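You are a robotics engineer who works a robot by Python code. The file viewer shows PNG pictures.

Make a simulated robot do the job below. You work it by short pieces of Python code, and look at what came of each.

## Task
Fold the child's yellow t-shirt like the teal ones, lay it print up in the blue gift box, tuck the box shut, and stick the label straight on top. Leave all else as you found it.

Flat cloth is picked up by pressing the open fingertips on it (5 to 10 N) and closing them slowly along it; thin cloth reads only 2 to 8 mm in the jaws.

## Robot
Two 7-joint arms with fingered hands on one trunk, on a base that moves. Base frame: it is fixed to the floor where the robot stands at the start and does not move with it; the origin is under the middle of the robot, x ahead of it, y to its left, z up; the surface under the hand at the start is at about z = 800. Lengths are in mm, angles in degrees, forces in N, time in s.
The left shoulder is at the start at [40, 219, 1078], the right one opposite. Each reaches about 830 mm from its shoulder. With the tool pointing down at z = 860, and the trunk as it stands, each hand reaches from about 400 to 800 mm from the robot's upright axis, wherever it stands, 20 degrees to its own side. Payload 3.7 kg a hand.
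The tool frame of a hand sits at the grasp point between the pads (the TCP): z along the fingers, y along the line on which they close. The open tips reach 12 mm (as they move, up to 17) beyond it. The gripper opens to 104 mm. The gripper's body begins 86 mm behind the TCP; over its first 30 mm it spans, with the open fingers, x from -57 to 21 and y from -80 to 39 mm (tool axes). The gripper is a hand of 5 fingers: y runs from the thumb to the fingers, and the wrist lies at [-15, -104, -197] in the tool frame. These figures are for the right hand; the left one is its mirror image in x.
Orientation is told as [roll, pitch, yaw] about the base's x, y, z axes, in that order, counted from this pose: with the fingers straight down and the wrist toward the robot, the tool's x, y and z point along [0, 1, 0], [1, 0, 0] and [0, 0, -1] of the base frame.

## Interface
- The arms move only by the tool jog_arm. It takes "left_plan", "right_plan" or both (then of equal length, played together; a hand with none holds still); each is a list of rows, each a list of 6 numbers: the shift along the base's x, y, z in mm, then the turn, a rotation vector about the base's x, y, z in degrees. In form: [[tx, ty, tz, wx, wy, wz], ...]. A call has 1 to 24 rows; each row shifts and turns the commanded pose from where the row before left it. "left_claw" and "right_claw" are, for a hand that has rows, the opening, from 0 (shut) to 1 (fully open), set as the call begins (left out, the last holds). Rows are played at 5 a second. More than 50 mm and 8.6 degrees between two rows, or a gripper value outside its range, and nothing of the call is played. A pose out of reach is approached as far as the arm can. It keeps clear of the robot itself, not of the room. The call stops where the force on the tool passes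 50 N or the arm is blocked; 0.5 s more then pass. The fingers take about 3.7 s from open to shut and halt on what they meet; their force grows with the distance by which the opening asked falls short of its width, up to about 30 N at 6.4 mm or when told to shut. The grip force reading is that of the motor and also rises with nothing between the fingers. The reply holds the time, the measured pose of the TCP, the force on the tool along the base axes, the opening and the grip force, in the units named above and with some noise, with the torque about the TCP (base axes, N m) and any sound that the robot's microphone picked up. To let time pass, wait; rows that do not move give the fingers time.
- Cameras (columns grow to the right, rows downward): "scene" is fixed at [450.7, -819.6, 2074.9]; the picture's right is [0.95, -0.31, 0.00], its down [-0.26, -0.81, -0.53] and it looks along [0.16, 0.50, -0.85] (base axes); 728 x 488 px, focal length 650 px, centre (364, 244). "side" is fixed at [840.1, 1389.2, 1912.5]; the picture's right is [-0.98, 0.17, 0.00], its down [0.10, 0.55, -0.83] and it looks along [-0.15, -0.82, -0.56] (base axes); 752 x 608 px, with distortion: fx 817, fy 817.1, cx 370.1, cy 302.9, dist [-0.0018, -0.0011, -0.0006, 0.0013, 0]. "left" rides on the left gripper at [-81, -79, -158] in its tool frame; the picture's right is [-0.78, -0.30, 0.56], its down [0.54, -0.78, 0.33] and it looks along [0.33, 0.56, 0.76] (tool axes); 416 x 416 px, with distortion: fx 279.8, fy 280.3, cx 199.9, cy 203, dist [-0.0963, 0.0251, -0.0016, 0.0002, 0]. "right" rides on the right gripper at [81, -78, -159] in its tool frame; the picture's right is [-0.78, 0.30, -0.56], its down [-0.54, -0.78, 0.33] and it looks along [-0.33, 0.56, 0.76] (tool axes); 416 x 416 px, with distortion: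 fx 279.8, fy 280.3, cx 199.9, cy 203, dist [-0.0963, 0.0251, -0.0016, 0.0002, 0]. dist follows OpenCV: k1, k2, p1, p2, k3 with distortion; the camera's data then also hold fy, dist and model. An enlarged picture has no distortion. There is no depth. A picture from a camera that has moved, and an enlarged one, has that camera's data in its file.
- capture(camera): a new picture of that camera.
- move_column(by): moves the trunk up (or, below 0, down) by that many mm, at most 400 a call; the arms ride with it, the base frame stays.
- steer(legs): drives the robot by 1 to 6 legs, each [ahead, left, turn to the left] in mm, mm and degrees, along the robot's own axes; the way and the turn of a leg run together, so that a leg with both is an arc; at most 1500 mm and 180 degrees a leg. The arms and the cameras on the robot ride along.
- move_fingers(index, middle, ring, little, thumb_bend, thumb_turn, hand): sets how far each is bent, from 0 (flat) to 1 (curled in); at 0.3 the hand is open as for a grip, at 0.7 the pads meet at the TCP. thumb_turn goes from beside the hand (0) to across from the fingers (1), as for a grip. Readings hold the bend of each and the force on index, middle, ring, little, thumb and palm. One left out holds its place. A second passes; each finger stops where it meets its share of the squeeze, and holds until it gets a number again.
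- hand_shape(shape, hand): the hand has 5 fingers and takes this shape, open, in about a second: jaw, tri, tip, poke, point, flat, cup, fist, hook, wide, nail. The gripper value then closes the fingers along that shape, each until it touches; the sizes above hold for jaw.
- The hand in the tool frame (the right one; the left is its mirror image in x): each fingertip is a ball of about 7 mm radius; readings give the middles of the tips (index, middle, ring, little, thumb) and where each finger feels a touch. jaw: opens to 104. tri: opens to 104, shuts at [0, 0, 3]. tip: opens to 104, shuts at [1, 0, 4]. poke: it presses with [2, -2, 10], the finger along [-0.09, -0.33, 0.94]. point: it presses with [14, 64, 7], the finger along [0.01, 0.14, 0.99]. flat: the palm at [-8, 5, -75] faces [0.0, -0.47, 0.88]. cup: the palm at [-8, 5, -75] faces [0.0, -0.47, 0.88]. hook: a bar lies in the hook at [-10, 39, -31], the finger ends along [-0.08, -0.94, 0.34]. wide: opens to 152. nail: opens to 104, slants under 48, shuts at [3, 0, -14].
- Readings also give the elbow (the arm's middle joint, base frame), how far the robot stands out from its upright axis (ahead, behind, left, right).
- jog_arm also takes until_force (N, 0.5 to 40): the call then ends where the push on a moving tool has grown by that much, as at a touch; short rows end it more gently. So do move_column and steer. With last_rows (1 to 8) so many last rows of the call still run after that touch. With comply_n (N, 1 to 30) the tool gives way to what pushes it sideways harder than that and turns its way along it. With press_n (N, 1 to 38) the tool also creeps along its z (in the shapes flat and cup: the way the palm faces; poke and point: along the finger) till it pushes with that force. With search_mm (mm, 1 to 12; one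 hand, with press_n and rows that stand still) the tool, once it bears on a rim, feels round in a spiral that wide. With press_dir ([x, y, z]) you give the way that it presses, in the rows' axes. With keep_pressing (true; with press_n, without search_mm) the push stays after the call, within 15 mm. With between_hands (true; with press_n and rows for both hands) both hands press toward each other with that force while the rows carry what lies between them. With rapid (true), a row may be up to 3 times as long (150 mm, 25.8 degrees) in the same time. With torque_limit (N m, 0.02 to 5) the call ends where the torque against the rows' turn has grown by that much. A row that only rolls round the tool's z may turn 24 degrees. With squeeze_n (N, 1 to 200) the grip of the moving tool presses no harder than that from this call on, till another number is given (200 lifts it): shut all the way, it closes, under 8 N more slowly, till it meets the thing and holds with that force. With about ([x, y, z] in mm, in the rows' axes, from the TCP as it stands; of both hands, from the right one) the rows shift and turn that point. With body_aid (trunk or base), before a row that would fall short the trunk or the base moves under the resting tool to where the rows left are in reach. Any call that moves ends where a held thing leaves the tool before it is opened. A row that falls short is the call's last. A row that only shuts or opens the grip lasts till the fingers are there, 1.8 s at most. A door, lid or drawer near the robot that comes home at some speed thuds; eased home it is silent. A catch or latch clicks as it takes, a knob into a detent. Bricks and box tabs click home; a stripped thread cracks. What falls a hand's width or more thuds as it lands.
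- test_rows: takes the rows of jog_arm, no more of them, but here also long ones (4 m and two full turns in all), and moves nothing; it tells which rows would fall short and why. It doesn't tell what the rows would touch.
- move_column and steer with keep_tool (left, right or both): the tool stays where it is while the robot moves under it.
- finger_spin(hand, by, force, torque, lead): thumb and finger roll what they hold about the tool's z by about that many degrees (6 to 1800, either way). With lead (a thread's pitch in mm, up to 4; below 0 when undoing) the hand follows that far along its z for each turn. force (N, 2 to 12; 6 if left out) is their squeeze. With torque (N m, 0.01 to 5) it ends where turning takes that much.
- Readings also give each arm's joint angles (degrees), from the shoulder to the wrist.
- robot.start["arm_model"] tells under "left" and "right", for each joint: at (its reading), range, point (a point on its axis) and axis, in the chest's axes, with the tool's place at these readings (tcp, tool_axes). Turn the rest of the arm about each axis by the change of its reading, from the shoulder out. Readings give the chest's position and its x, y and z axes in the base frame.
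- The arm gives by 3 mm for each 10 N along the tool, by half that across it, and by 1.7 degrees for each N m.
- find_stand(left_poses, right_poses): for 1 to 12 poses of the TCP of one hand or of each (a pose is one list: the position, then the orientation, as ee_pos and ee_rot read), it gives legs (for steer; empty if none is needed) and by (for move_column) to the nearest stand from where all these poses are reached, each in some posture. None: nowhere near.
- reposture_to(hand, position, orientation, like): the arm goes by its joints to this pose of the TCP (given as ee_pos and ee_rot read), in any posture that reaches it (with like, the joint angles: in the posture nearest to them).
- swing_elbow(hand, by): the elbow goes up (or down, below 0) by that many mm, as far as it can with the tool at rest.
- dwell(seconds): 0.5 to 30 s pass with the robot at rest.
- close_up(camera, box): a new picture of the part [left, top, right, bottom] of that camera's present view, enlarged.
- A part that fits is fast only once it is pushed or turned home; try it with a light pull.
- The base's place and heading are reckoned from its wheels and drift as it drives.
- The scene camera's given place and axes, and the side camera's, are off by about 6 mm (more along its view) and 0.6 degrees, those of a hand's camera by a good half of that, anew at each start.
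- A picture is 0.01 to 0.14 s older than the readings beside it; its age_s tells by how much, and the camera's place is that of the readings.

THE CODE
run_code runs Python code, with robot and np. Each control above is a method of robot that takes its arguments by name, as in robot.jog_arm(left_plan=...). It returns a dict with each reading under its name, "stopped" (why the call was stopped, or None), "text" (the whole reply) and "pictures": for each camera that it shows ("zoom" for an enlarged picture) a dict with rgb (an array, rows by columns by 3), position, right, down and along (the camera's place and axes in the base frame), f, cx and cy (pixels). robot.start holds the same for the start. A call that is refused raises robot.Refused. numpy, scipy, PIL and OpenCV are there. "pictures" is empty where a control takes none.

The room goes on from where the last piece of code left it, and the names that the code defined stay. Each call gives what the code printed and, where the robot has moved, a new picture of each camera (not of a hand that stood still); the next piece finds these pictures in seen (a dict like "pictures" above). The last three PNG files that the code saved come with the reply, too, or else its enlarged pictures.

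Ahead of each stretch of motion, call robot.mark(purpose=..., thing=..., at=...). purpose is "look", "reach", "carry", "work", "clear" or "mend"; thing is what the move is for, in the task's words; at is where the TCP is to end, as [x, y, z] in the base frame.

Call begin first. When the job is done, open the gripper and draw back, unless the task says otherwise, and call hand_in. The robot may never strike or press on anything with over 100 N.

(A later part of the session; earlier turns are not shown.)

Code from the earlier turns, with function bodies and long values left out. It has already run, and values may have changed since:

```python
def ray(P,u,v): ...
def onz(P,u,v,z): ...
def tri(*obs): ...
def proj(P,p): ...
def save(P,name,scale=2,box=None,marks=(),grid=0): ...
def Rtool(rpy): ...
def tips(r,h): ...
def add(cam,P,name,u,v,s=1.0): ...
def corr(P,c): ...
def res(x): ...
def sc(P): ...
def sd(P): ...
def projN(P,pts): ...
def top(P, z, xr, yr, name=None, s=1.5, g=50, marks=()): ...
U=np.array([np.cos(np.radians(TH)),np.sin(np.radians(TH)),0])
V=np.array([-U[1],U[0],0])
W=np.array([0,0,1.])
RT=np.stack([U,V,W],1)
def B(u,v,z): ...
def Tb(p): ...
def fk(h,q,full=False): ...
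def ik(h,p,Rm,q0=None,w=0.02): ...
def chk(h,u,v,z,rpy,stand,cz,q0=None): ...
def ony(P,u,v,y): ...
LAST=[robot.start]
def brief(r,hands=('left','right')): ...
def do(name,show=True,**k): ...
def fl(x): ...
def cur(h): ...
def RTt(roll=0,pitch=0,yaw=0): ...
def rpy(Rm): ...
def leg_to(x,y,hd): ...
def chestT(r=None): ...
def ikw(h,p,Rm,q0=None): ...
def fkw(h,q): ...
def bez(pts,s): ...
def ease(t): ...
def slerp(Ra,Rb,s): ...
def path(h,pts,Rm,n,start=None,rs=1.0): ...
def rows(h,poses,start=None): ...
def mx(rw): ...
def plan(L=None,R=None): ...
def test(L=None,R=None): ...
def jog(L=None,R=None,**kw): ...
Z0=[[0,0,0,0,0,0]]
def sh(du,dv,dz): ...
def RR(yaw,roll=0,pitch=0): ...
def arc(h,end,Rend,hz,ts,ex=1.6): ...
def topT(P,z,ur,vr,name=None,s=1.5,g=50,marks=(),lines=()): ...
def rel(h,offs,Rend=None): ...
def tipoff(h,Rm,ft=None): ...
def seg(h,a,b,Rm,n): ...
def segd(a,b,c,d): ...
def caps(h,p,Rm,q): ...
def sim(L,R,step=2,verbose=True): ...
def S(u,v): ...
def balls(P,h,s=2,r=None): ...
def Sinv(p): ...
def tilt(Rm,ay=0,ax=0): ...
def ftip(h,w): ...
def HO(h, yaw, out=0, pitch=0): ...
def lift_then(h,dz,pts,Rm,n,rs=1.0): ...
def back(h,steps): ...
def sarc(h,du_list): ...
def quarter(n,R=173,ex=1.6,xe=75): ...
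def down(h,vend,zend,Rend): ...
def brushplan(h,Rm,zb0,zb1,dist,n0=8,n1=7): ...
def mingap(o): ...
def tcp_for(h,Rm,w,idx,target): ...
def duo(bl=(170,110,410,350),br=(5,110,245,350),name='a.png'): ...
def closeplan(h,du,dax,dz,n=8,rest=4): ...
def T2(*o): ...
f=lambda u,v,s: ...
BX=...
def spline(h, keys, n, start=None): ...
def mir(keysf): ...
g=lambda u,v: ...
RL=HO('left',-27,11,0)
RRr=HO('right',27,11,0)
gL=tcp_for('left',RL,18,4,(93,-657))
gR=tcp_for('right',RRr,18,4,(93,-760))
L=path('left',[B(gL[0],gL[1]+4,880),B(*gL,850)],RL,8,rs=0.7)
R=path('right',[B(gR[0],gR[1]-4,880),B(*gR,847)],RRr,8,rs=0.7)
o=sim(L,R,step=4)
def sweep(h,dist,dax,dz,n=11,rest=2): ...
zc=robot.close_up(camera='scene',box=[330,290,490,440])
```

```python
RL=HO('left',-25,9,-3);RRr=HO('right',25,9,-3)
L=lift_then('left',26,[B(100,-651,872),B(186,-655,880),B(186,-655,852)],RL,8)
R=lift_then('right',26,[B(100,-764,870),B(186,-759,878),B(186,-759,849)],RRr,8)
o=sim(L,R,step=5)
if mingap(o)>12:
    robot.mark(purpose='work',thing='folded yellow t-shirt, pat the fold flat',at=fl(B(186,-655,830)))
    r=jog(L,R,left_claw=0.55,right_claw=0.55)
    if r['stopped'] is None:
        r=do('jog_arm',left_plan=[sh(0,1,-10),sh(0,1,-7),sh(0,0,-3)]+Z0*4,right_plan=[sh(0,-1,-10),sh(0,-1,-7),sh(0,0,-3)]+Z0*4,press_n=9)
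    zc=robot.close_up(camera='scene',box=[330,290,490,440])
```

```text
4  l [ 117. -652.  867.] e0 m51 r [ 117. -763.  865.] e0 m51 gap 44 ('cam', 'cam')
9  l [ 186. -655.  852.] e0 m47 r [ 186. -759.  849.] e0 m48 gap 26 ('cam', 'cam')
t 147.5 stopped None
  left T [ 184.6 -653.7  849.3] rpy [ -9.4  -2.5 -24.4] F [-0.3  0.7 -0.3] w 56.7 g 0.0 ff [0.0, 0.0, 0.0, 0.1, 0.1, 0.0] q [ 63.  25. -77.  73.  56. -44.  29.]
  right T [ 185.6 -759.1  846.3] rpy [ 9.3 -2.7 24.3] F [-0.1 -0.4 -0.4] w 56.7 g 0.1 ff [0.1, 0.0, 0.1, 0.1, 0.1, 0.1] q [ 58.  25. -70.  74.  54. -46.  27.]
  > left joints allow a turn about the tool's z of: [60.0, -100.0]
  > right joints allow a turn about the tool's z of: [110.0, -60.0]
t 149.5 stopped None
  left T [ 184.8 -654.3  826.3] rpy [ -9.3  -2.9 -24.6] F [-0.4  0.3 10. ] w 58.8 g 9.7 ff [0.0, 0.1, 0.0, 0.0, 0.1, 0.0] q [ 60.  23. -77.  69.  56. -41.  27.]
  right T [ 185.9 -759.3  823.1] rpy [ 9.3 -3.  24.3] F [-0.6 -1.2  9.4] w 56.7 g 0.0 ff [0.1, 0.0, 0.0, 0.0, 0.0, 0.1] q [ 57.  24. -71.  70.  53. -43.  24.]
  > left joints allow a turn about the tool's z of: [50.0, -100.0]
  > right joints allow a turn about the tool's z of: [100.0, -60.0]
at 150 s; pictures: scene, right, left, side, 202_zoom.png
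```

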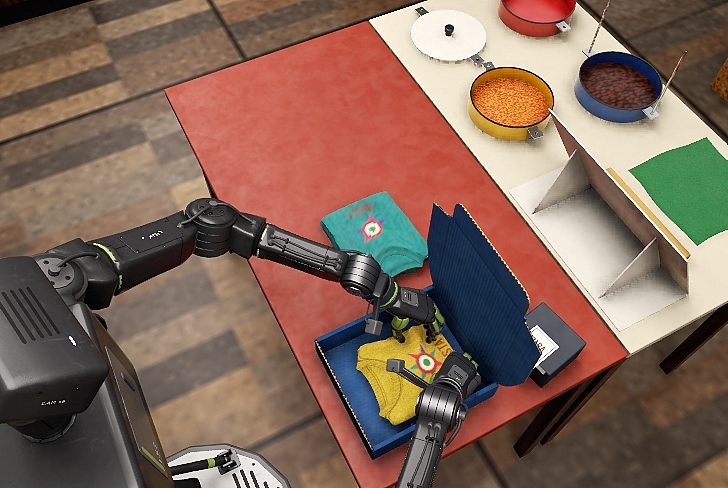

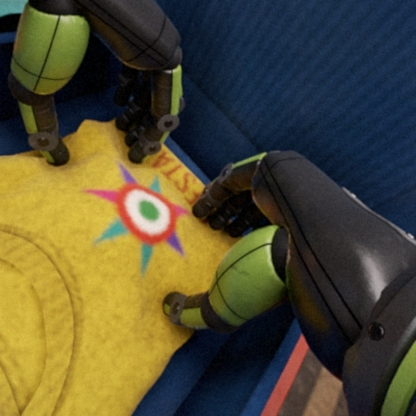

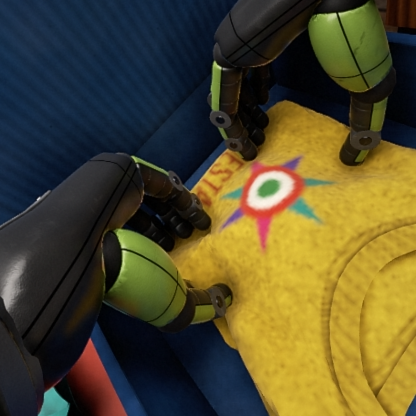

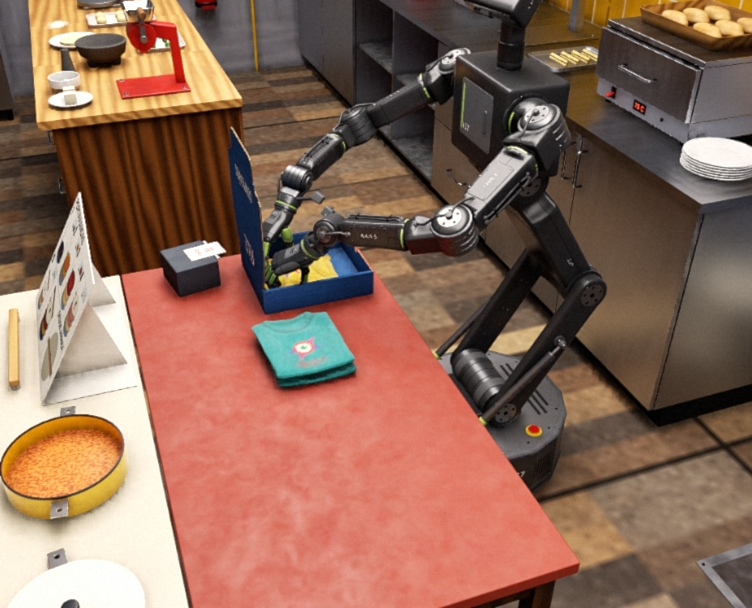

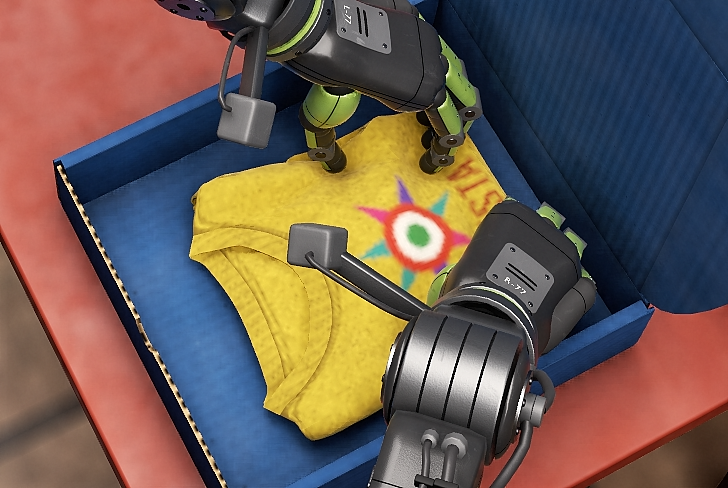

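```python
bc=-705.5; UH=262.7; ZH=867.; HW=111.7
SG={'left':1,'right':-1}
def dvec(h,a): a=np.radians(a);return SG[h]*V*np.cos(a)-U*np.sin(a)
def nvec(h,a): a=np.radians(a);return U*np.cos(a)+SG[h]*V*np.sin(a)
def Rside(h,psi,down=0):
    z=-dvec(h,psi);y=nvec(h,psi);Rm=np.stack([np.cross(y,z),y,z],1)
    return tilt(Rm,ay=SG[h]*down)
def crease(h,z): return B(UH,bc+SG[h]*HW,z)
for dn in (0,20):
  print('down',dn,Rside('right',20,dn)[:,2]@RT,Rside('left',20,dn)[:,2]@RT)
  for phi,psi,w in [(0,20,85),(0,20,43),(65,45,43),(120,45,43)]:
    P={h:[(crease(h,1040)+w*dvec(h,phi),Rside(h,psi,dn))] for h in SG}
    o=sim(P['left'],P['right'],step=1);print('    ',ikw('right',*P['right'][0],LAST[0]['right_joint angles'])[0])
```

```text
down 0 [0.3 0.9 0. ] [ 0.3 -0.9  0. ]
0  l [ 263. -509. 1040.] e0 m48 r [ 263. -902. 1040.] e0 m48 gap 328 ('upper', 'upper')
     [ 35.5  24.5 -11.9  68.2 100.  -33.1  20.3]
0  l [ 263. -551. 1040.] e0 m47 r [ 263. -860. 1040.] e0 m46 gap 256 ('thumb', 'thumb')
     [ 35.7  23.5 -17.9  71.3  96.4 -26.7  25.8]
0  l [ 224. -576. 1040.] e0 m18 r [ 224. -835. 1040.] e0 m18 gap 188 ('thumb', 'thumb')
     [ 48.   41.1 -67.1  97.4 145.9  43.2   4.2]
0  l [ 225. -615. 1040.] e0 m18 r [ 225. -796. 1040.] e0 m18 gap 109 ('thumb', 'thumb')
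     [ 45.6  34.1 -63.4  95.9 146.3  45.1  -2.5]
down 20 [ 0.3  0.9 -0.3] [ 0.3 -0.9 -0.3]
0  l [ 263. -509. 1040.] e0 m65 r [ 263. -902. 1040.] e0 m64 gap 328 ('upper', 'upper')
     [ 48.1  40.6 -39.3  75.2  82.6 -28.4  49.2]
0  l [ 263. -551. 1040.] e0 m61 r [ 263. -860. 1040.] e0 m60 gap 256 ('thumb', 'thumb')
     [ 47.9  36.7 -39.9  77.9  69.8 -28.3  60.5]
0  l [ 224. -576. 1040.] e0 m36 r [ 224. -835. 1040.] e0 m30 gap 188 ('thumb', 'thumb')
     [ 25.7   7.2 -11.2 102.6   2.4 -52.8  87.3]
0  l [ 225. -615. 1040.] e0 m29 r [ 225. -796. 1040.] e0 m28 gap 109 ('thumb', 'thumb')
     [ 27.1   4.6 -16.3 101.   -4.2 -53.3  92.9]
at 150 s; pictures: none, as the robot has not moved
```

```python
DN=28
def keysA(h,s):
    Ra=cur(h)[1];Rb=Rside(h,18,DN);dz=0 if s>0 else -2
    return [((182,bc+54*s,872+dz),Ra),((150,bc+92*s,950+dz),slerp(Ra,Rb,0.3)),((178,bc+190*s,1020+dz),slerp(Ra,Rb,0.75)),((235,bc+208*s,1040+dz),slerp(Ra,Rb,0.97)),((262,bc+204*s,1042+dz),Rb)]
KL,KR=mir(keysA);L=spline('left',KL,20);R=spline('right',KR,20)
o=sim(L,R,step=2)
def lidclear(o):
    m=1e9
    for C in o:
        for h in C:
            for k,(a,b,rad) in C[h].items():
                for t in np.linspace(0,1,6):
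                    p=Tb(a+(b-a)*t);dv=max(0,abs(p[1]-bc)-166);dz=max(0,p[2]-1195);d=np.sqrt((p[0]-UH)**2+dv**2+dz**2)-rad
                    if d<m:m=d;w=(h,k,p)
    return m,w
print(lidclear(o))
t=test(L,R)
```

```text
1  l [ 184. -653.  852.] e0 m47 r [ 184. -759.  849.] e0 m48 gap 29 ('cam', 'cam')
3  l [ 179. -649.  885.] e0 m50 r [ 179. -761.  882.] e0 m50 gap 41 ('cam', 'cam')
5  l [ 163. -636.  918.] e0 m57 r [ 163. -774.  915.] e0 m56 gap 89 ('cam', 'cam')
7  l [ 150. -614.  949.] e0 m50 r [ 150. -797.  947.] e0 m49 gap 143 ('fing', 'fing')
9  l [ 154. -581.  978.] e0 m48 r [ 154. -830.  976.] e0 m47 gap 217 ('fing', 'fing')
11  l [ 165. -540. 1003.] e0 m49 r [ 165. -870. 1001.] e0 m48 gap 292 ('thumb', 'thumb')
13  l [ 179. -514. 1021.] e0 m51 r [ 179. -897. 1019.] e0 m50 gap 328 ('upper', 'upper')
15  l [ 209. -501. 1035.] e0 m58 r [ 209. -910. 1033.] e0 m57 gap 328 ('upper', 'upper')
17  l [ 240. -498. 1041.] e0 m65 r [ 240. -913. 1039.] e0 m64 gap 328 ('upper', 'upper')
19  l [ 262. -502. 1042.] e0 m66 r [ 262. -910. 1040.] e0 m65 gap 328 ('upper', 'upper')
(np.float64(11.40698906980839), ('right', 'fing', array([ 219.3, -772.2,  916.9])))
{'left_plan': (np.float64(25.0), np.float64(5.3)), 'right_plan': (np.float64(25.1), np.float64(5.3))}
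every row is in reach
left fingertips at the last pose, as now bent (base frame): [[815.0, -153.0, 1039.0], [813.0, -145.0, 1024.0], [802.0, -138.0, 1010.0], [794.0, -122.0, 1003.0], [764.0, -175.0, 1035.0]]
right fingertips at the last pose, as now bent (base frame): [[894.0, -562.0, 1038.0], [893.0, -570.0, 1023.0], [891.0, -581.0, 1010.0], [890.0, -599.0, 1003.0], [821.0, -555.0, 1033.0]]
at 153 s; pictures: scene, left, side
```

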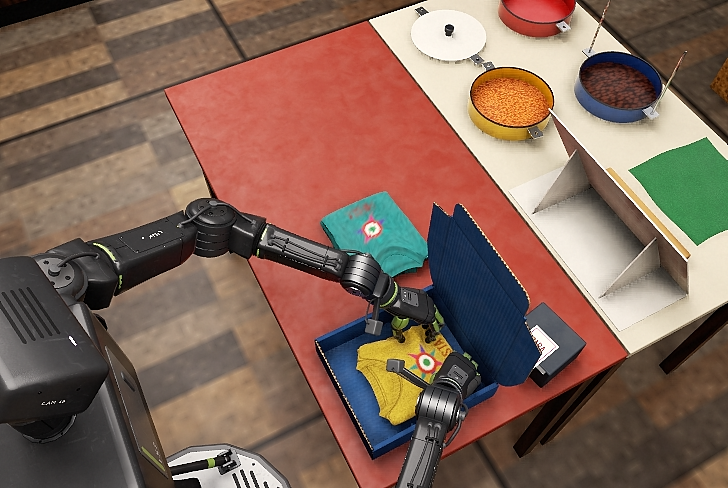

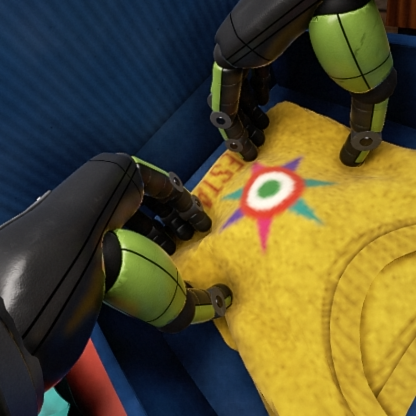

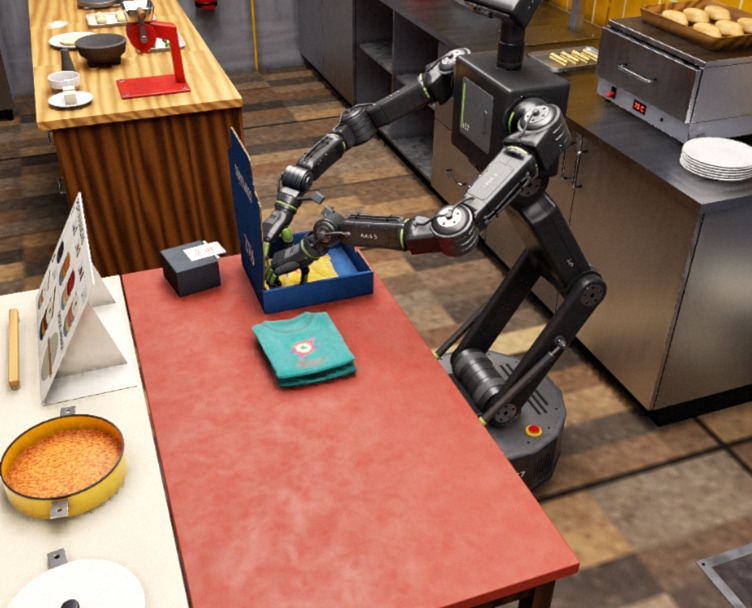

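```python
robot.mark(purpose='reach',thing='blue gift box, side flaps of the lid',at=fl(L[-1][0]))
r=jog(L,R,left_claw=0.63,right_claw=0.63)
zc=robot.close_up(camera='scene',box=[330,290,490,440])
a=topT(sc(zc['pictures']['zoom']),826,(-20,270),(-835,-575),'a.png',s=2.6,g=25)
```

```text
t 157.1 stopped None
  left T [ 261.7 -500.4 1034.8] rpy [-62.    0.3  18.1] F [-1.8  2.2  0.5] w 65.7 g 0.0 ff [0.0, 0.0, 0.1, 0.0, 0.1, 0.0] q [ 58.  45. -53.  75.  84. -30.  51.]
  right T [ 261.7 -910.5 1033.8] rpy [ 61.6   0.2 -18. ] F [-0.3 -0.8 -0.5] w 67.5 g 0.1 ff [0.1, 0.0, 0.0, 0.0, 0.0, 0.0] q [ 53.  44. -45.  76.  80. -34.  50.]
  > left joints allow a turn about the tool's z of: [10.0, -90.0]
  > right joints allow a turn about the tool's z of: [90.0, -10.0]
at 157 s; pictures: scene, right, left, side, a.png
```

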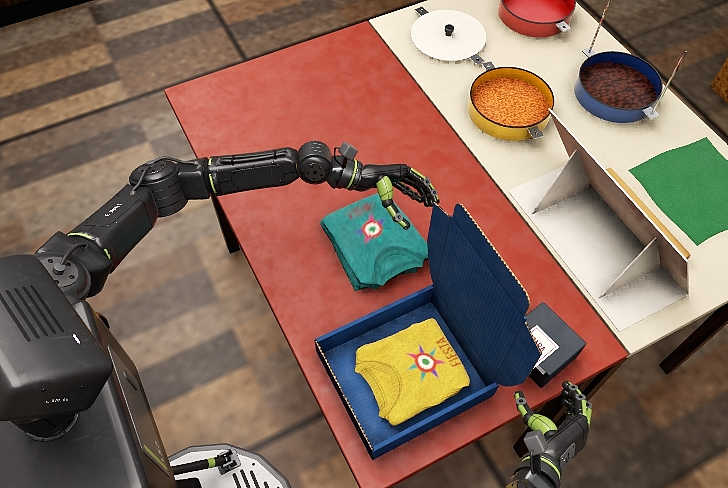

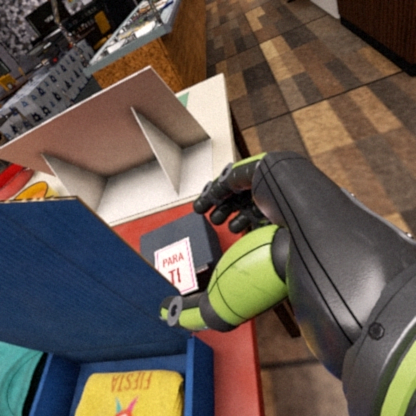

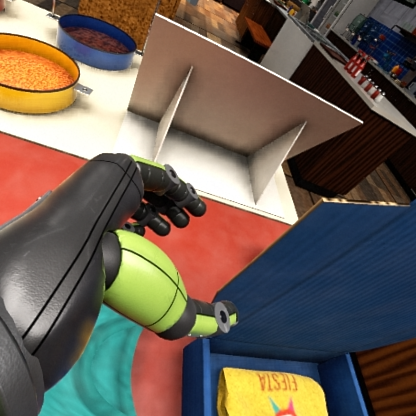

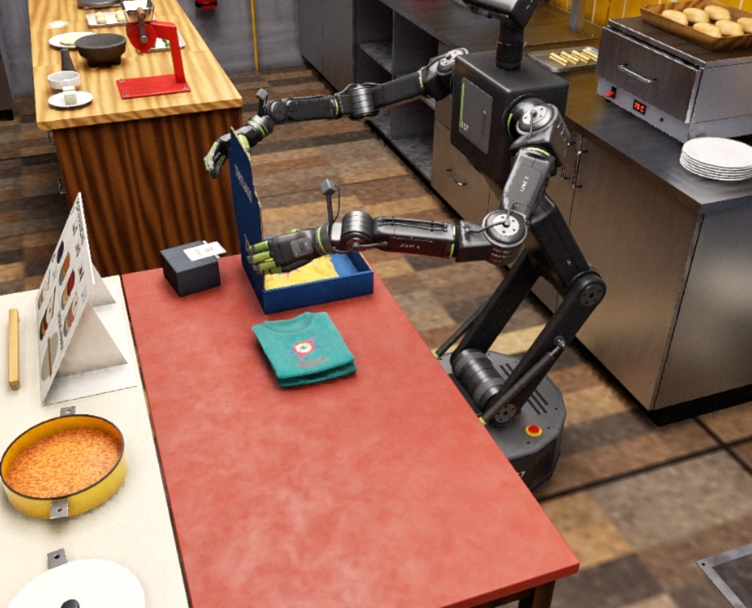

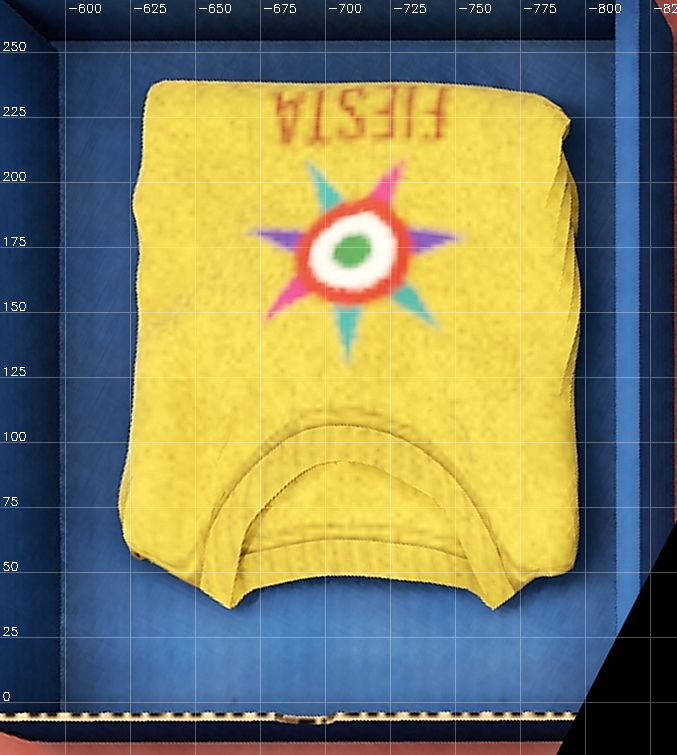

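```python
BX.update({'kneeL':(262.2,-539.6,981.7),'kneeR':(263.5,-868.5,981.7),'inBL':(260.5,-587.5,867),'inBR':(260.8,-820.9,867),'labFL':(398.9,-761.7,877.9),'labFR':(410.2,-819.7,878.3)})
MB=[B(*p) for p in BX.values()]
Lz=robot.close_up(camera='left',box=[170,170,416,416])['pictures']['zoom'];Rz=robot.close_up(camera='right',box=[0,170,246,416])['pictures']['zoom']
save(Lz,'a.png',2.4,marks=MB);save(Rz,'b.png',2.4,marks=MB)
```

```text
at 157 s; pictures: a.png, b.png
```

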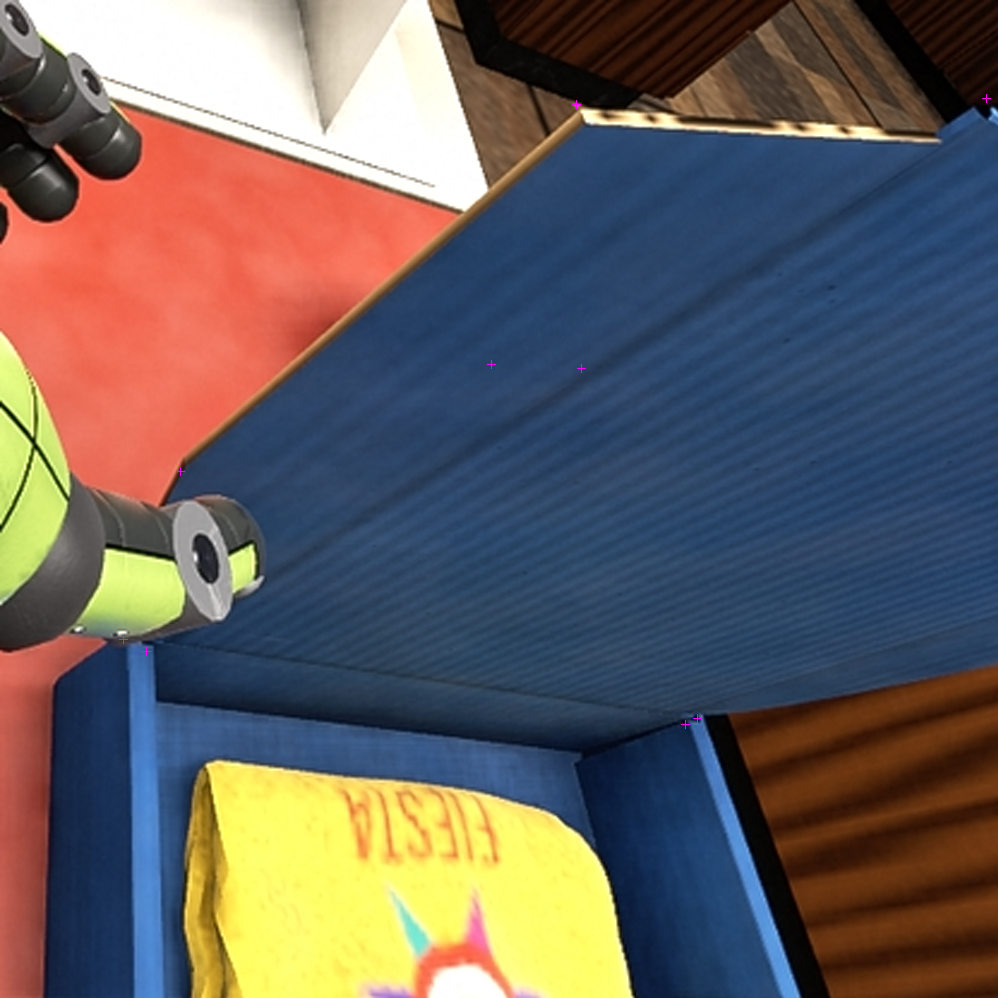

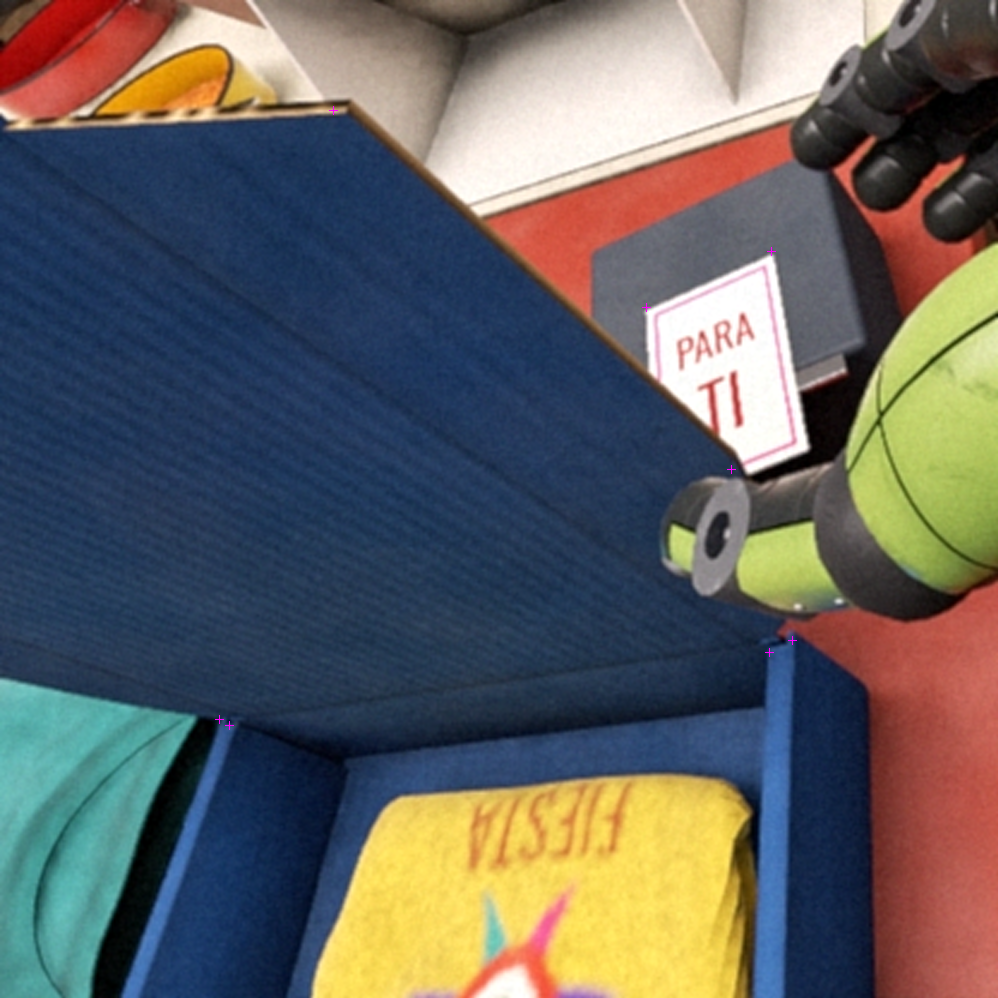

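```python
ZP=1036
def fpose(h,phi,psi,w=41,off=0): return (crease(h,ZP)+w*dvec(h,phi)+off*nvec(h,psi),Rside(h,psi,DN))
L=path('left',[fpose('left',0,18)[0]],Rside('left',18,DN),7);R=path('right',[fpose('right',0,18)[0]],Rside('right',18,DN),7)
robot.mark(purpose='reach',thing='blue gift box, side flaps of the lid',at=fl(L[-1][0]))
r=jog(L,R,left_claw=0.22,right_claw=0.22)
F0={h:np.array(r[h+'_force']) for h in SG}
r=do('jog_arm',left_plan=Z0*6,right_plan=Z0*6,left_claw=0,right_claw=0,squeeze_n=9)
print(r['left_fingertips'],r['right_fingertips'],r.get('left_mean force'),r.get('right_mean force'),F0)
za,zb=duo((130,150,330,350),(70,150,270,350))
```

```text
t 158.9 stopped None
  left T [ 262.2 -553.  1036.1] rpy [-62.    0.3  18.1] F [-1.6  2.1  0.6] w 21.9 g 0.1 ff [0.0, 0.0, 0.0, 0.0, 0.0, 0.0] q [ 58.  40. -55.  78.  70. -30.  66.]
  right T [ 262.3 -857.8 1036. ] rpy [ 62.    0.2 -18.1] F [-0.2 -0.8 -0.1] w 21.9 g 0.1 ff [0.0, 0.0, 0.1, 0.0, 0.1, 0.1] q [ 54.  39. -47.  79.  67. -33.  64.]
  > left joints allow a turn about the tool's z of: [10.0, -100.0]
  > right joints allow a turn about the tool's z of: [100.0, -10.0]
t 161.3 stopped None
  left T [ 262.3 -553.  1036.2] rpy [-62.    0.1  17.9] F [-0.9  2.4  1.4] w 1.5 g 8.9 ff [2.5, 2.9, 1.9, 0.0, 7.0, 0.1] q [ 58.  40. -55.  78.  70. -29.  66.]
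  right T [ 262.2 -857.5 1036. ] rpy [ 61.9   0.  -18. ] F [0.1 0.3 0. ] w 0.0 g 8.7 ff [3.4, 3.7, 2.5, 0.0, 9.0, 0.0] q [ 54.  39. -47.  79.  68. -33.  63.]
  > left joints allow a turn about the tool's z of: [10.0, -100.0]
  > right joints allow a turn about the tool's z of: [100.0, -10.0]
[[-6.4, 4.1, 2.5], [10.6, 6.3, 4.2], [27.8, 8.8, 1.0], [42.0, 4.4, -13.4], [0.4, -8.1, 2.2]] [[5.7, 5.6, 3.1], [-12.1, 7.8, 3.5], [-27.2, 9.6, -0.1], [-42.6, 3.9, -11.9], [0.3, -6.7, 2.3]] [-1.64, 1.87, 0.86] [0.07, -0.18, 0.17] {'left': array([-1.9,  1.8,  0.6]), 'right': array([-0.1, -0.8, -0.1])}
at 161 s; pictures: scene, right, left, side, a.png
```

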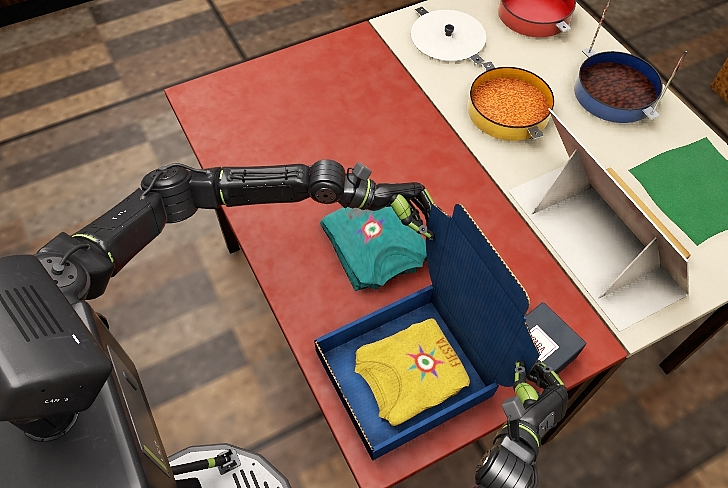

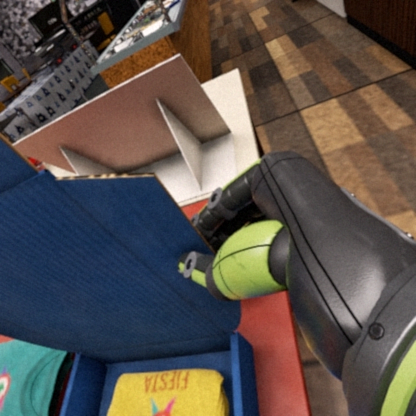

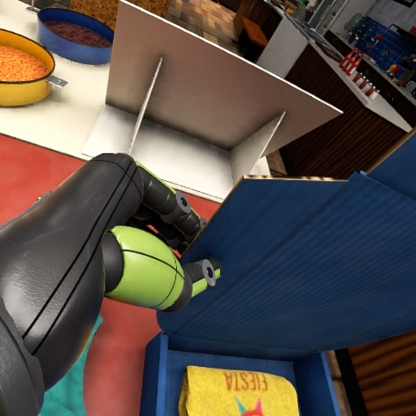

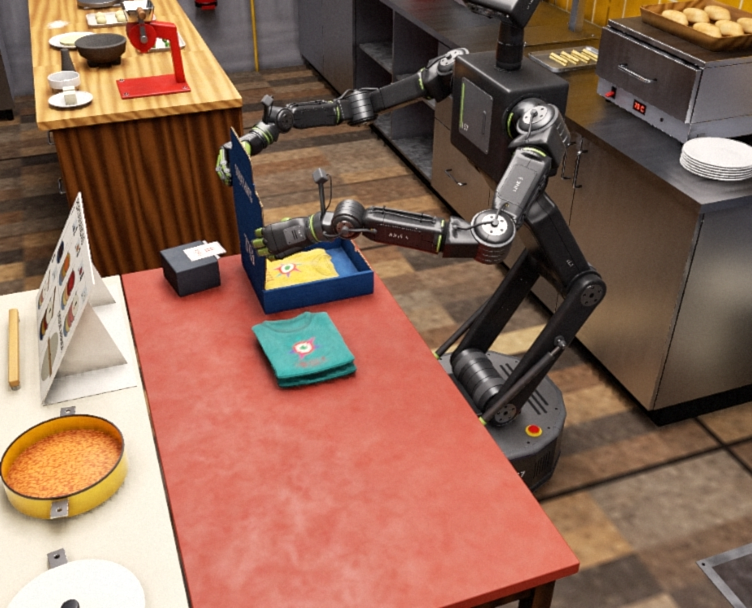

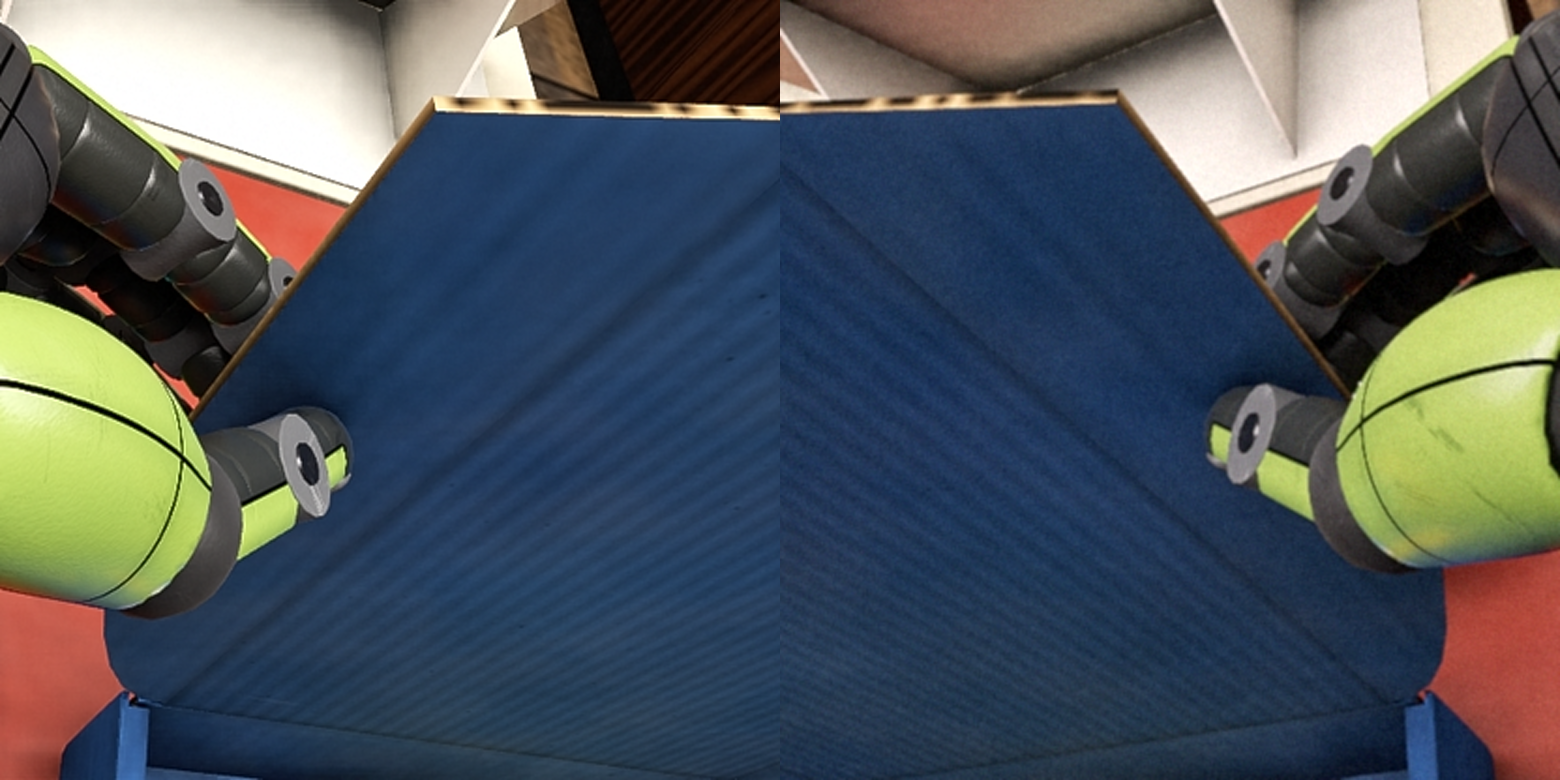

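```python
n=12;E=[ease(i/n) for i in range(1,n+1)]
L=[fpose('left',70*e,18+32*e,41-1.5*e) for e in E]+[fpose('left',70,50,39.5)]*2;R=[fpose('right',70*e,18+32*e,41-1.5*e) for e in E]+[fpose('right',70,50,39.5)]*2
o=sim(L,R,step=6);t=robot.test_rows(**plan(L,R));print(t['text'][:60],mingap(o))
if 'every row' in t['text']:
    robot.mark(purpose='work',thing='blue gift box, fold the side flaps in',at=fl(L[-1][0]))
    r=jog(L,R);print(r.get('left_mean force'),r.get('right_mean force'),r['left_wrist_torque'],r['right_wrist_torque'])
    z1=robot.close_up(camera='side',box=[190,110,390,325]);zc=robot.close_up(camera='scene',box=[300,180,570,470])
```

```text
5  l [ 240. -561. 1036.] e0 m49 r [ 240. -850. 1036.] e0 m48 gap 225 ('thumb', 'thumb')
11  l [ 226. -580. 1036.] e0 m42 r [ 226. -831. 1036.] e0 m41 gap 176 ('thumb', 'thumb')
13  l [ 226. -580. 1036.] e0 m42 r [ 226. -831. 1036.] e0 m41 gap 176 ('thumb', 'thumb')
every row is in reach
left fingertips at the last pose, as n 176.11736916677904
t 164.4 stopped None
  left T [ 225.9 -574.  1037.2] rpy [-61.8  -0.4  50.6] F [-1.5  8.9  2.6] w 1.5 g 9.1 ff [6.2, 4.7, 1.0, 0.1, 6.5, 0.1] q [ 43.  28. -43. 103.   1. -66. 122.]
  right T [ 225.7 -836.6 1038.4] rpy [ 62.2  -0.2 -50.7] F [-0.3 -8.   0.8] w 0.0 g 9.2 ff [8.6, 5.2, 0.0, 0.1, 6.7, 0.0] q [ 40.  26. -38. 104.  -0. -66. 118.]
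  > left joints allow a turn about the tool's z of: [350.0, -120.0]
  > right joints allow a turn about the tool's z of: [120.0, -350.0]
[-2.95, 8.62, 2.64] [0.8, -7.99, 0.84] [0.08, 0.15, -0.01] [-0.01, -0.05, -0.07]
at 164 s; pictures: scene, right, left, side, 218_zoom.png, 219_zoom.png
```

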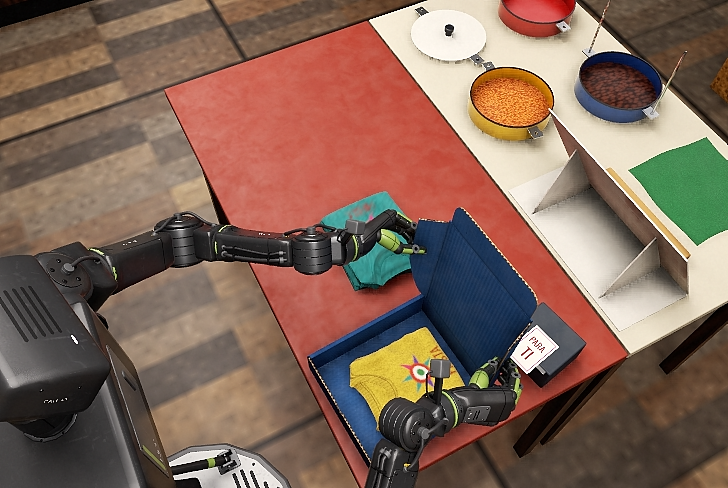

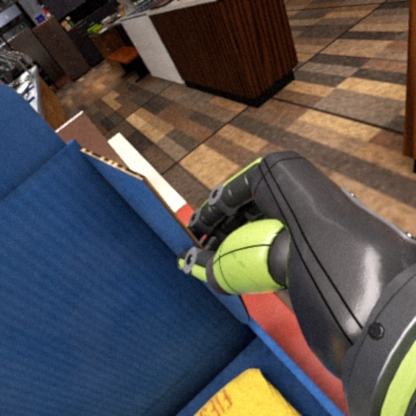

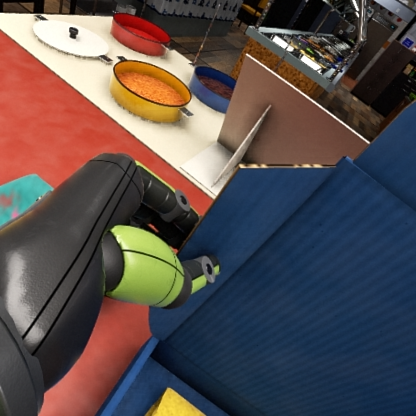

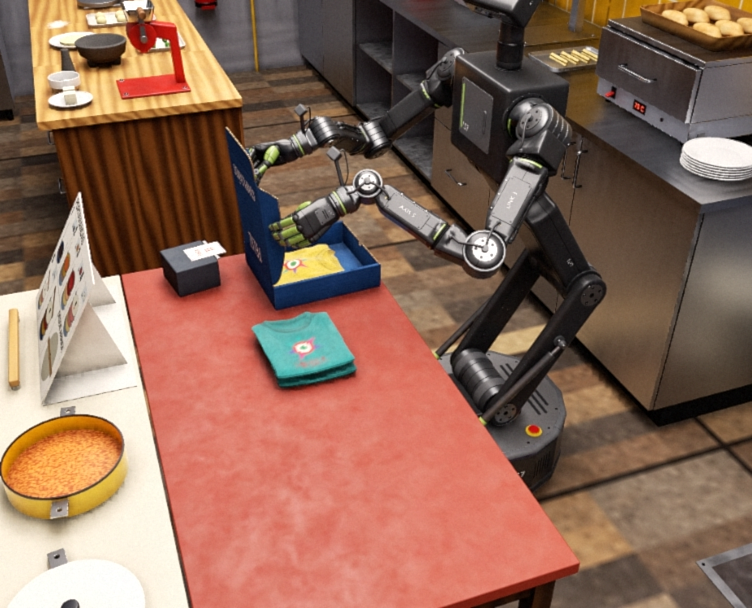

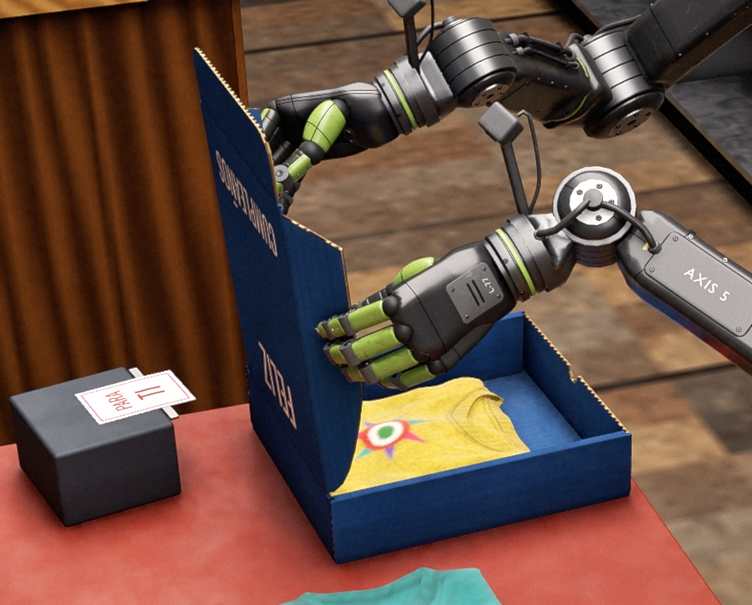

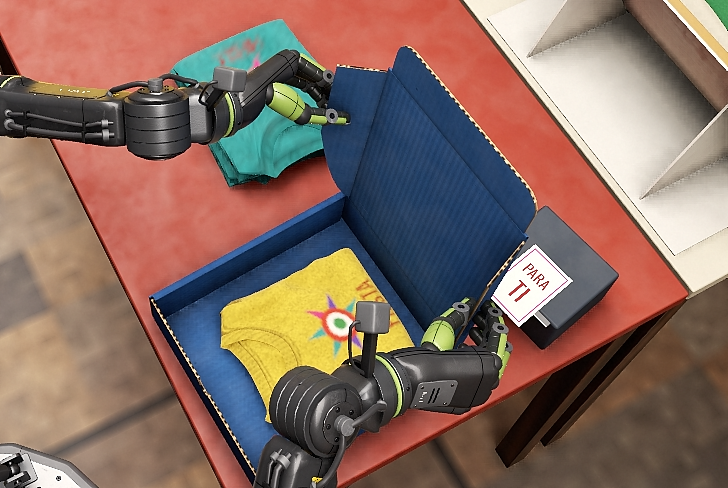

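```python
C=sc(zc['pictures']['zoom']);D=sd(z1['pictures']['zoom'])
for n,p,q in [('frontL',(149,298),(632,433)),('backL',(342,193),(333,498)),('lidL',(389,70),(284,216)),('flapL_tip',(337,66),(340,250)),('tuckL',(404,47),(266,140)),('tuckR',(531,190),(196,48))]:
    print(n,*T2((C,*p),(D,*q)))
print('bottoms',Tb(onz(D,337,563,802)),Tb(onz(D,630,493,802)),'frontR',Tb(onz(D,522,312,867)))
print('lidR?',Tb(onz(C,527,238,1136)))
```

```text
frontL [ -41.1 -607.5  866.1] [0.2, 0.2]
backL [ 231.9 -591.3  867.2] [1.6, 1.6]
lidL [ 255.5 -596.8 1129.7] [1.8, 1.8]
flapL_tip [ 219.5 -558.3 1111.9] [0.7, 0.7]
tuckL [ 259.2 -610.7 1187.4] [0.8, 0.8]
tuckR [ 274.6 -802.  1192.4] [0.1, 0.1]
bottoms [ 234.3 -591.2  802. ] [ -40.5 -610.2  802. ] frontR [ -19.9 -852.7  867. ]
lidR? [ 270.5 -823.9 1136. ]
at 164 s; pictures: none, as the robot has not moved
```

```python
def rowsfrom(h,poses,start): return rows(h,poses,start)
n=9;E=[ease(i/n) for i in range(1,n+1)]
L=[fpose('left',70+28*e,50+16*min(1,1.6*e),39.5) for e in E];L+=[L[-1]]*2
R=[fpose('right',70+28*e,50+14*e*e,39.5) for e in E];R+=[R[-1]]*2
o=sim(L,R,step=5)
k=dict(left_plan=rows('left',L,fpose('left',70,50,39.5)),right_plan=rows('right',R,fpose('right',70,50,39.5)))
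t=robot.test_rows(**k);print(t['text'][:60],mingap(o))
if 'every row' in t['text'] and mingap(o)>15:
    r=do('jog_arm',**k);print(r.get('left_mean force'),r.get('right_mean force'),r['left_wrist_torque'],r['right_wrist_torque'])
    z1=robot.close_up(camera='side',box=[190,110,390,325]);zc=robot.close_up(camera='scene',box=[300,180,570,470])
```

```text
4  l [ 223. -591. 1036.] e0 m35 r [ 223. -820. 1036.] e0 m41 gap 136 ('fore', 'fore')
9  l [ 224. -599. 1036.] e0 m32 r [ 224. -812. 1036.] e0 m34 gap 80 ('fore', 'fore')
10  l [ 224. -599. 1036.] e0 m31 r [ 224. -812. 1036.] e0 m32 gap 80 ('fore', 'fore')
every row is in reach
left fingertips at the last pose, as n 80.34000035937467
t 166.8 stopped None
  left T [ 223.2 -593.3 1037.9] rpy [-62.2  -0.4  66.8] F [-2.   7.5  3. ] w 0.9 g 9.1 ff [9.0, 4.1, 0.1, 0.1, 4.6, 0.1] q [ 44.  16. -47.  99. -16. -84. 131.]
  right T [ 223.3 -818.2 1038.9] rpy [ 62.6  -0.2 -65.1] F [-0.1 -9.1  1.2] w 0.0 g 9.5 ff [9.5, 7.0, 0.0, 0.1, 7.7, 0.0] q [ 40.  15. -40. 101. -18. -81. 126.]
  > left joints allow a turn about the tool's z of: [110.0, -110.0]
  > right joints allow a turn about the tool's z of: [120.0, -100.0]
[-2.74, 7.28, 3.1] [1.01, -9.13, 1.56] [0.02, 0.23, 0.21] [-0.05, -0.06, -0.15]
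at 167 s; pictures: scene, right, left, side, 223_zoom.png, 224_zoom.png
```

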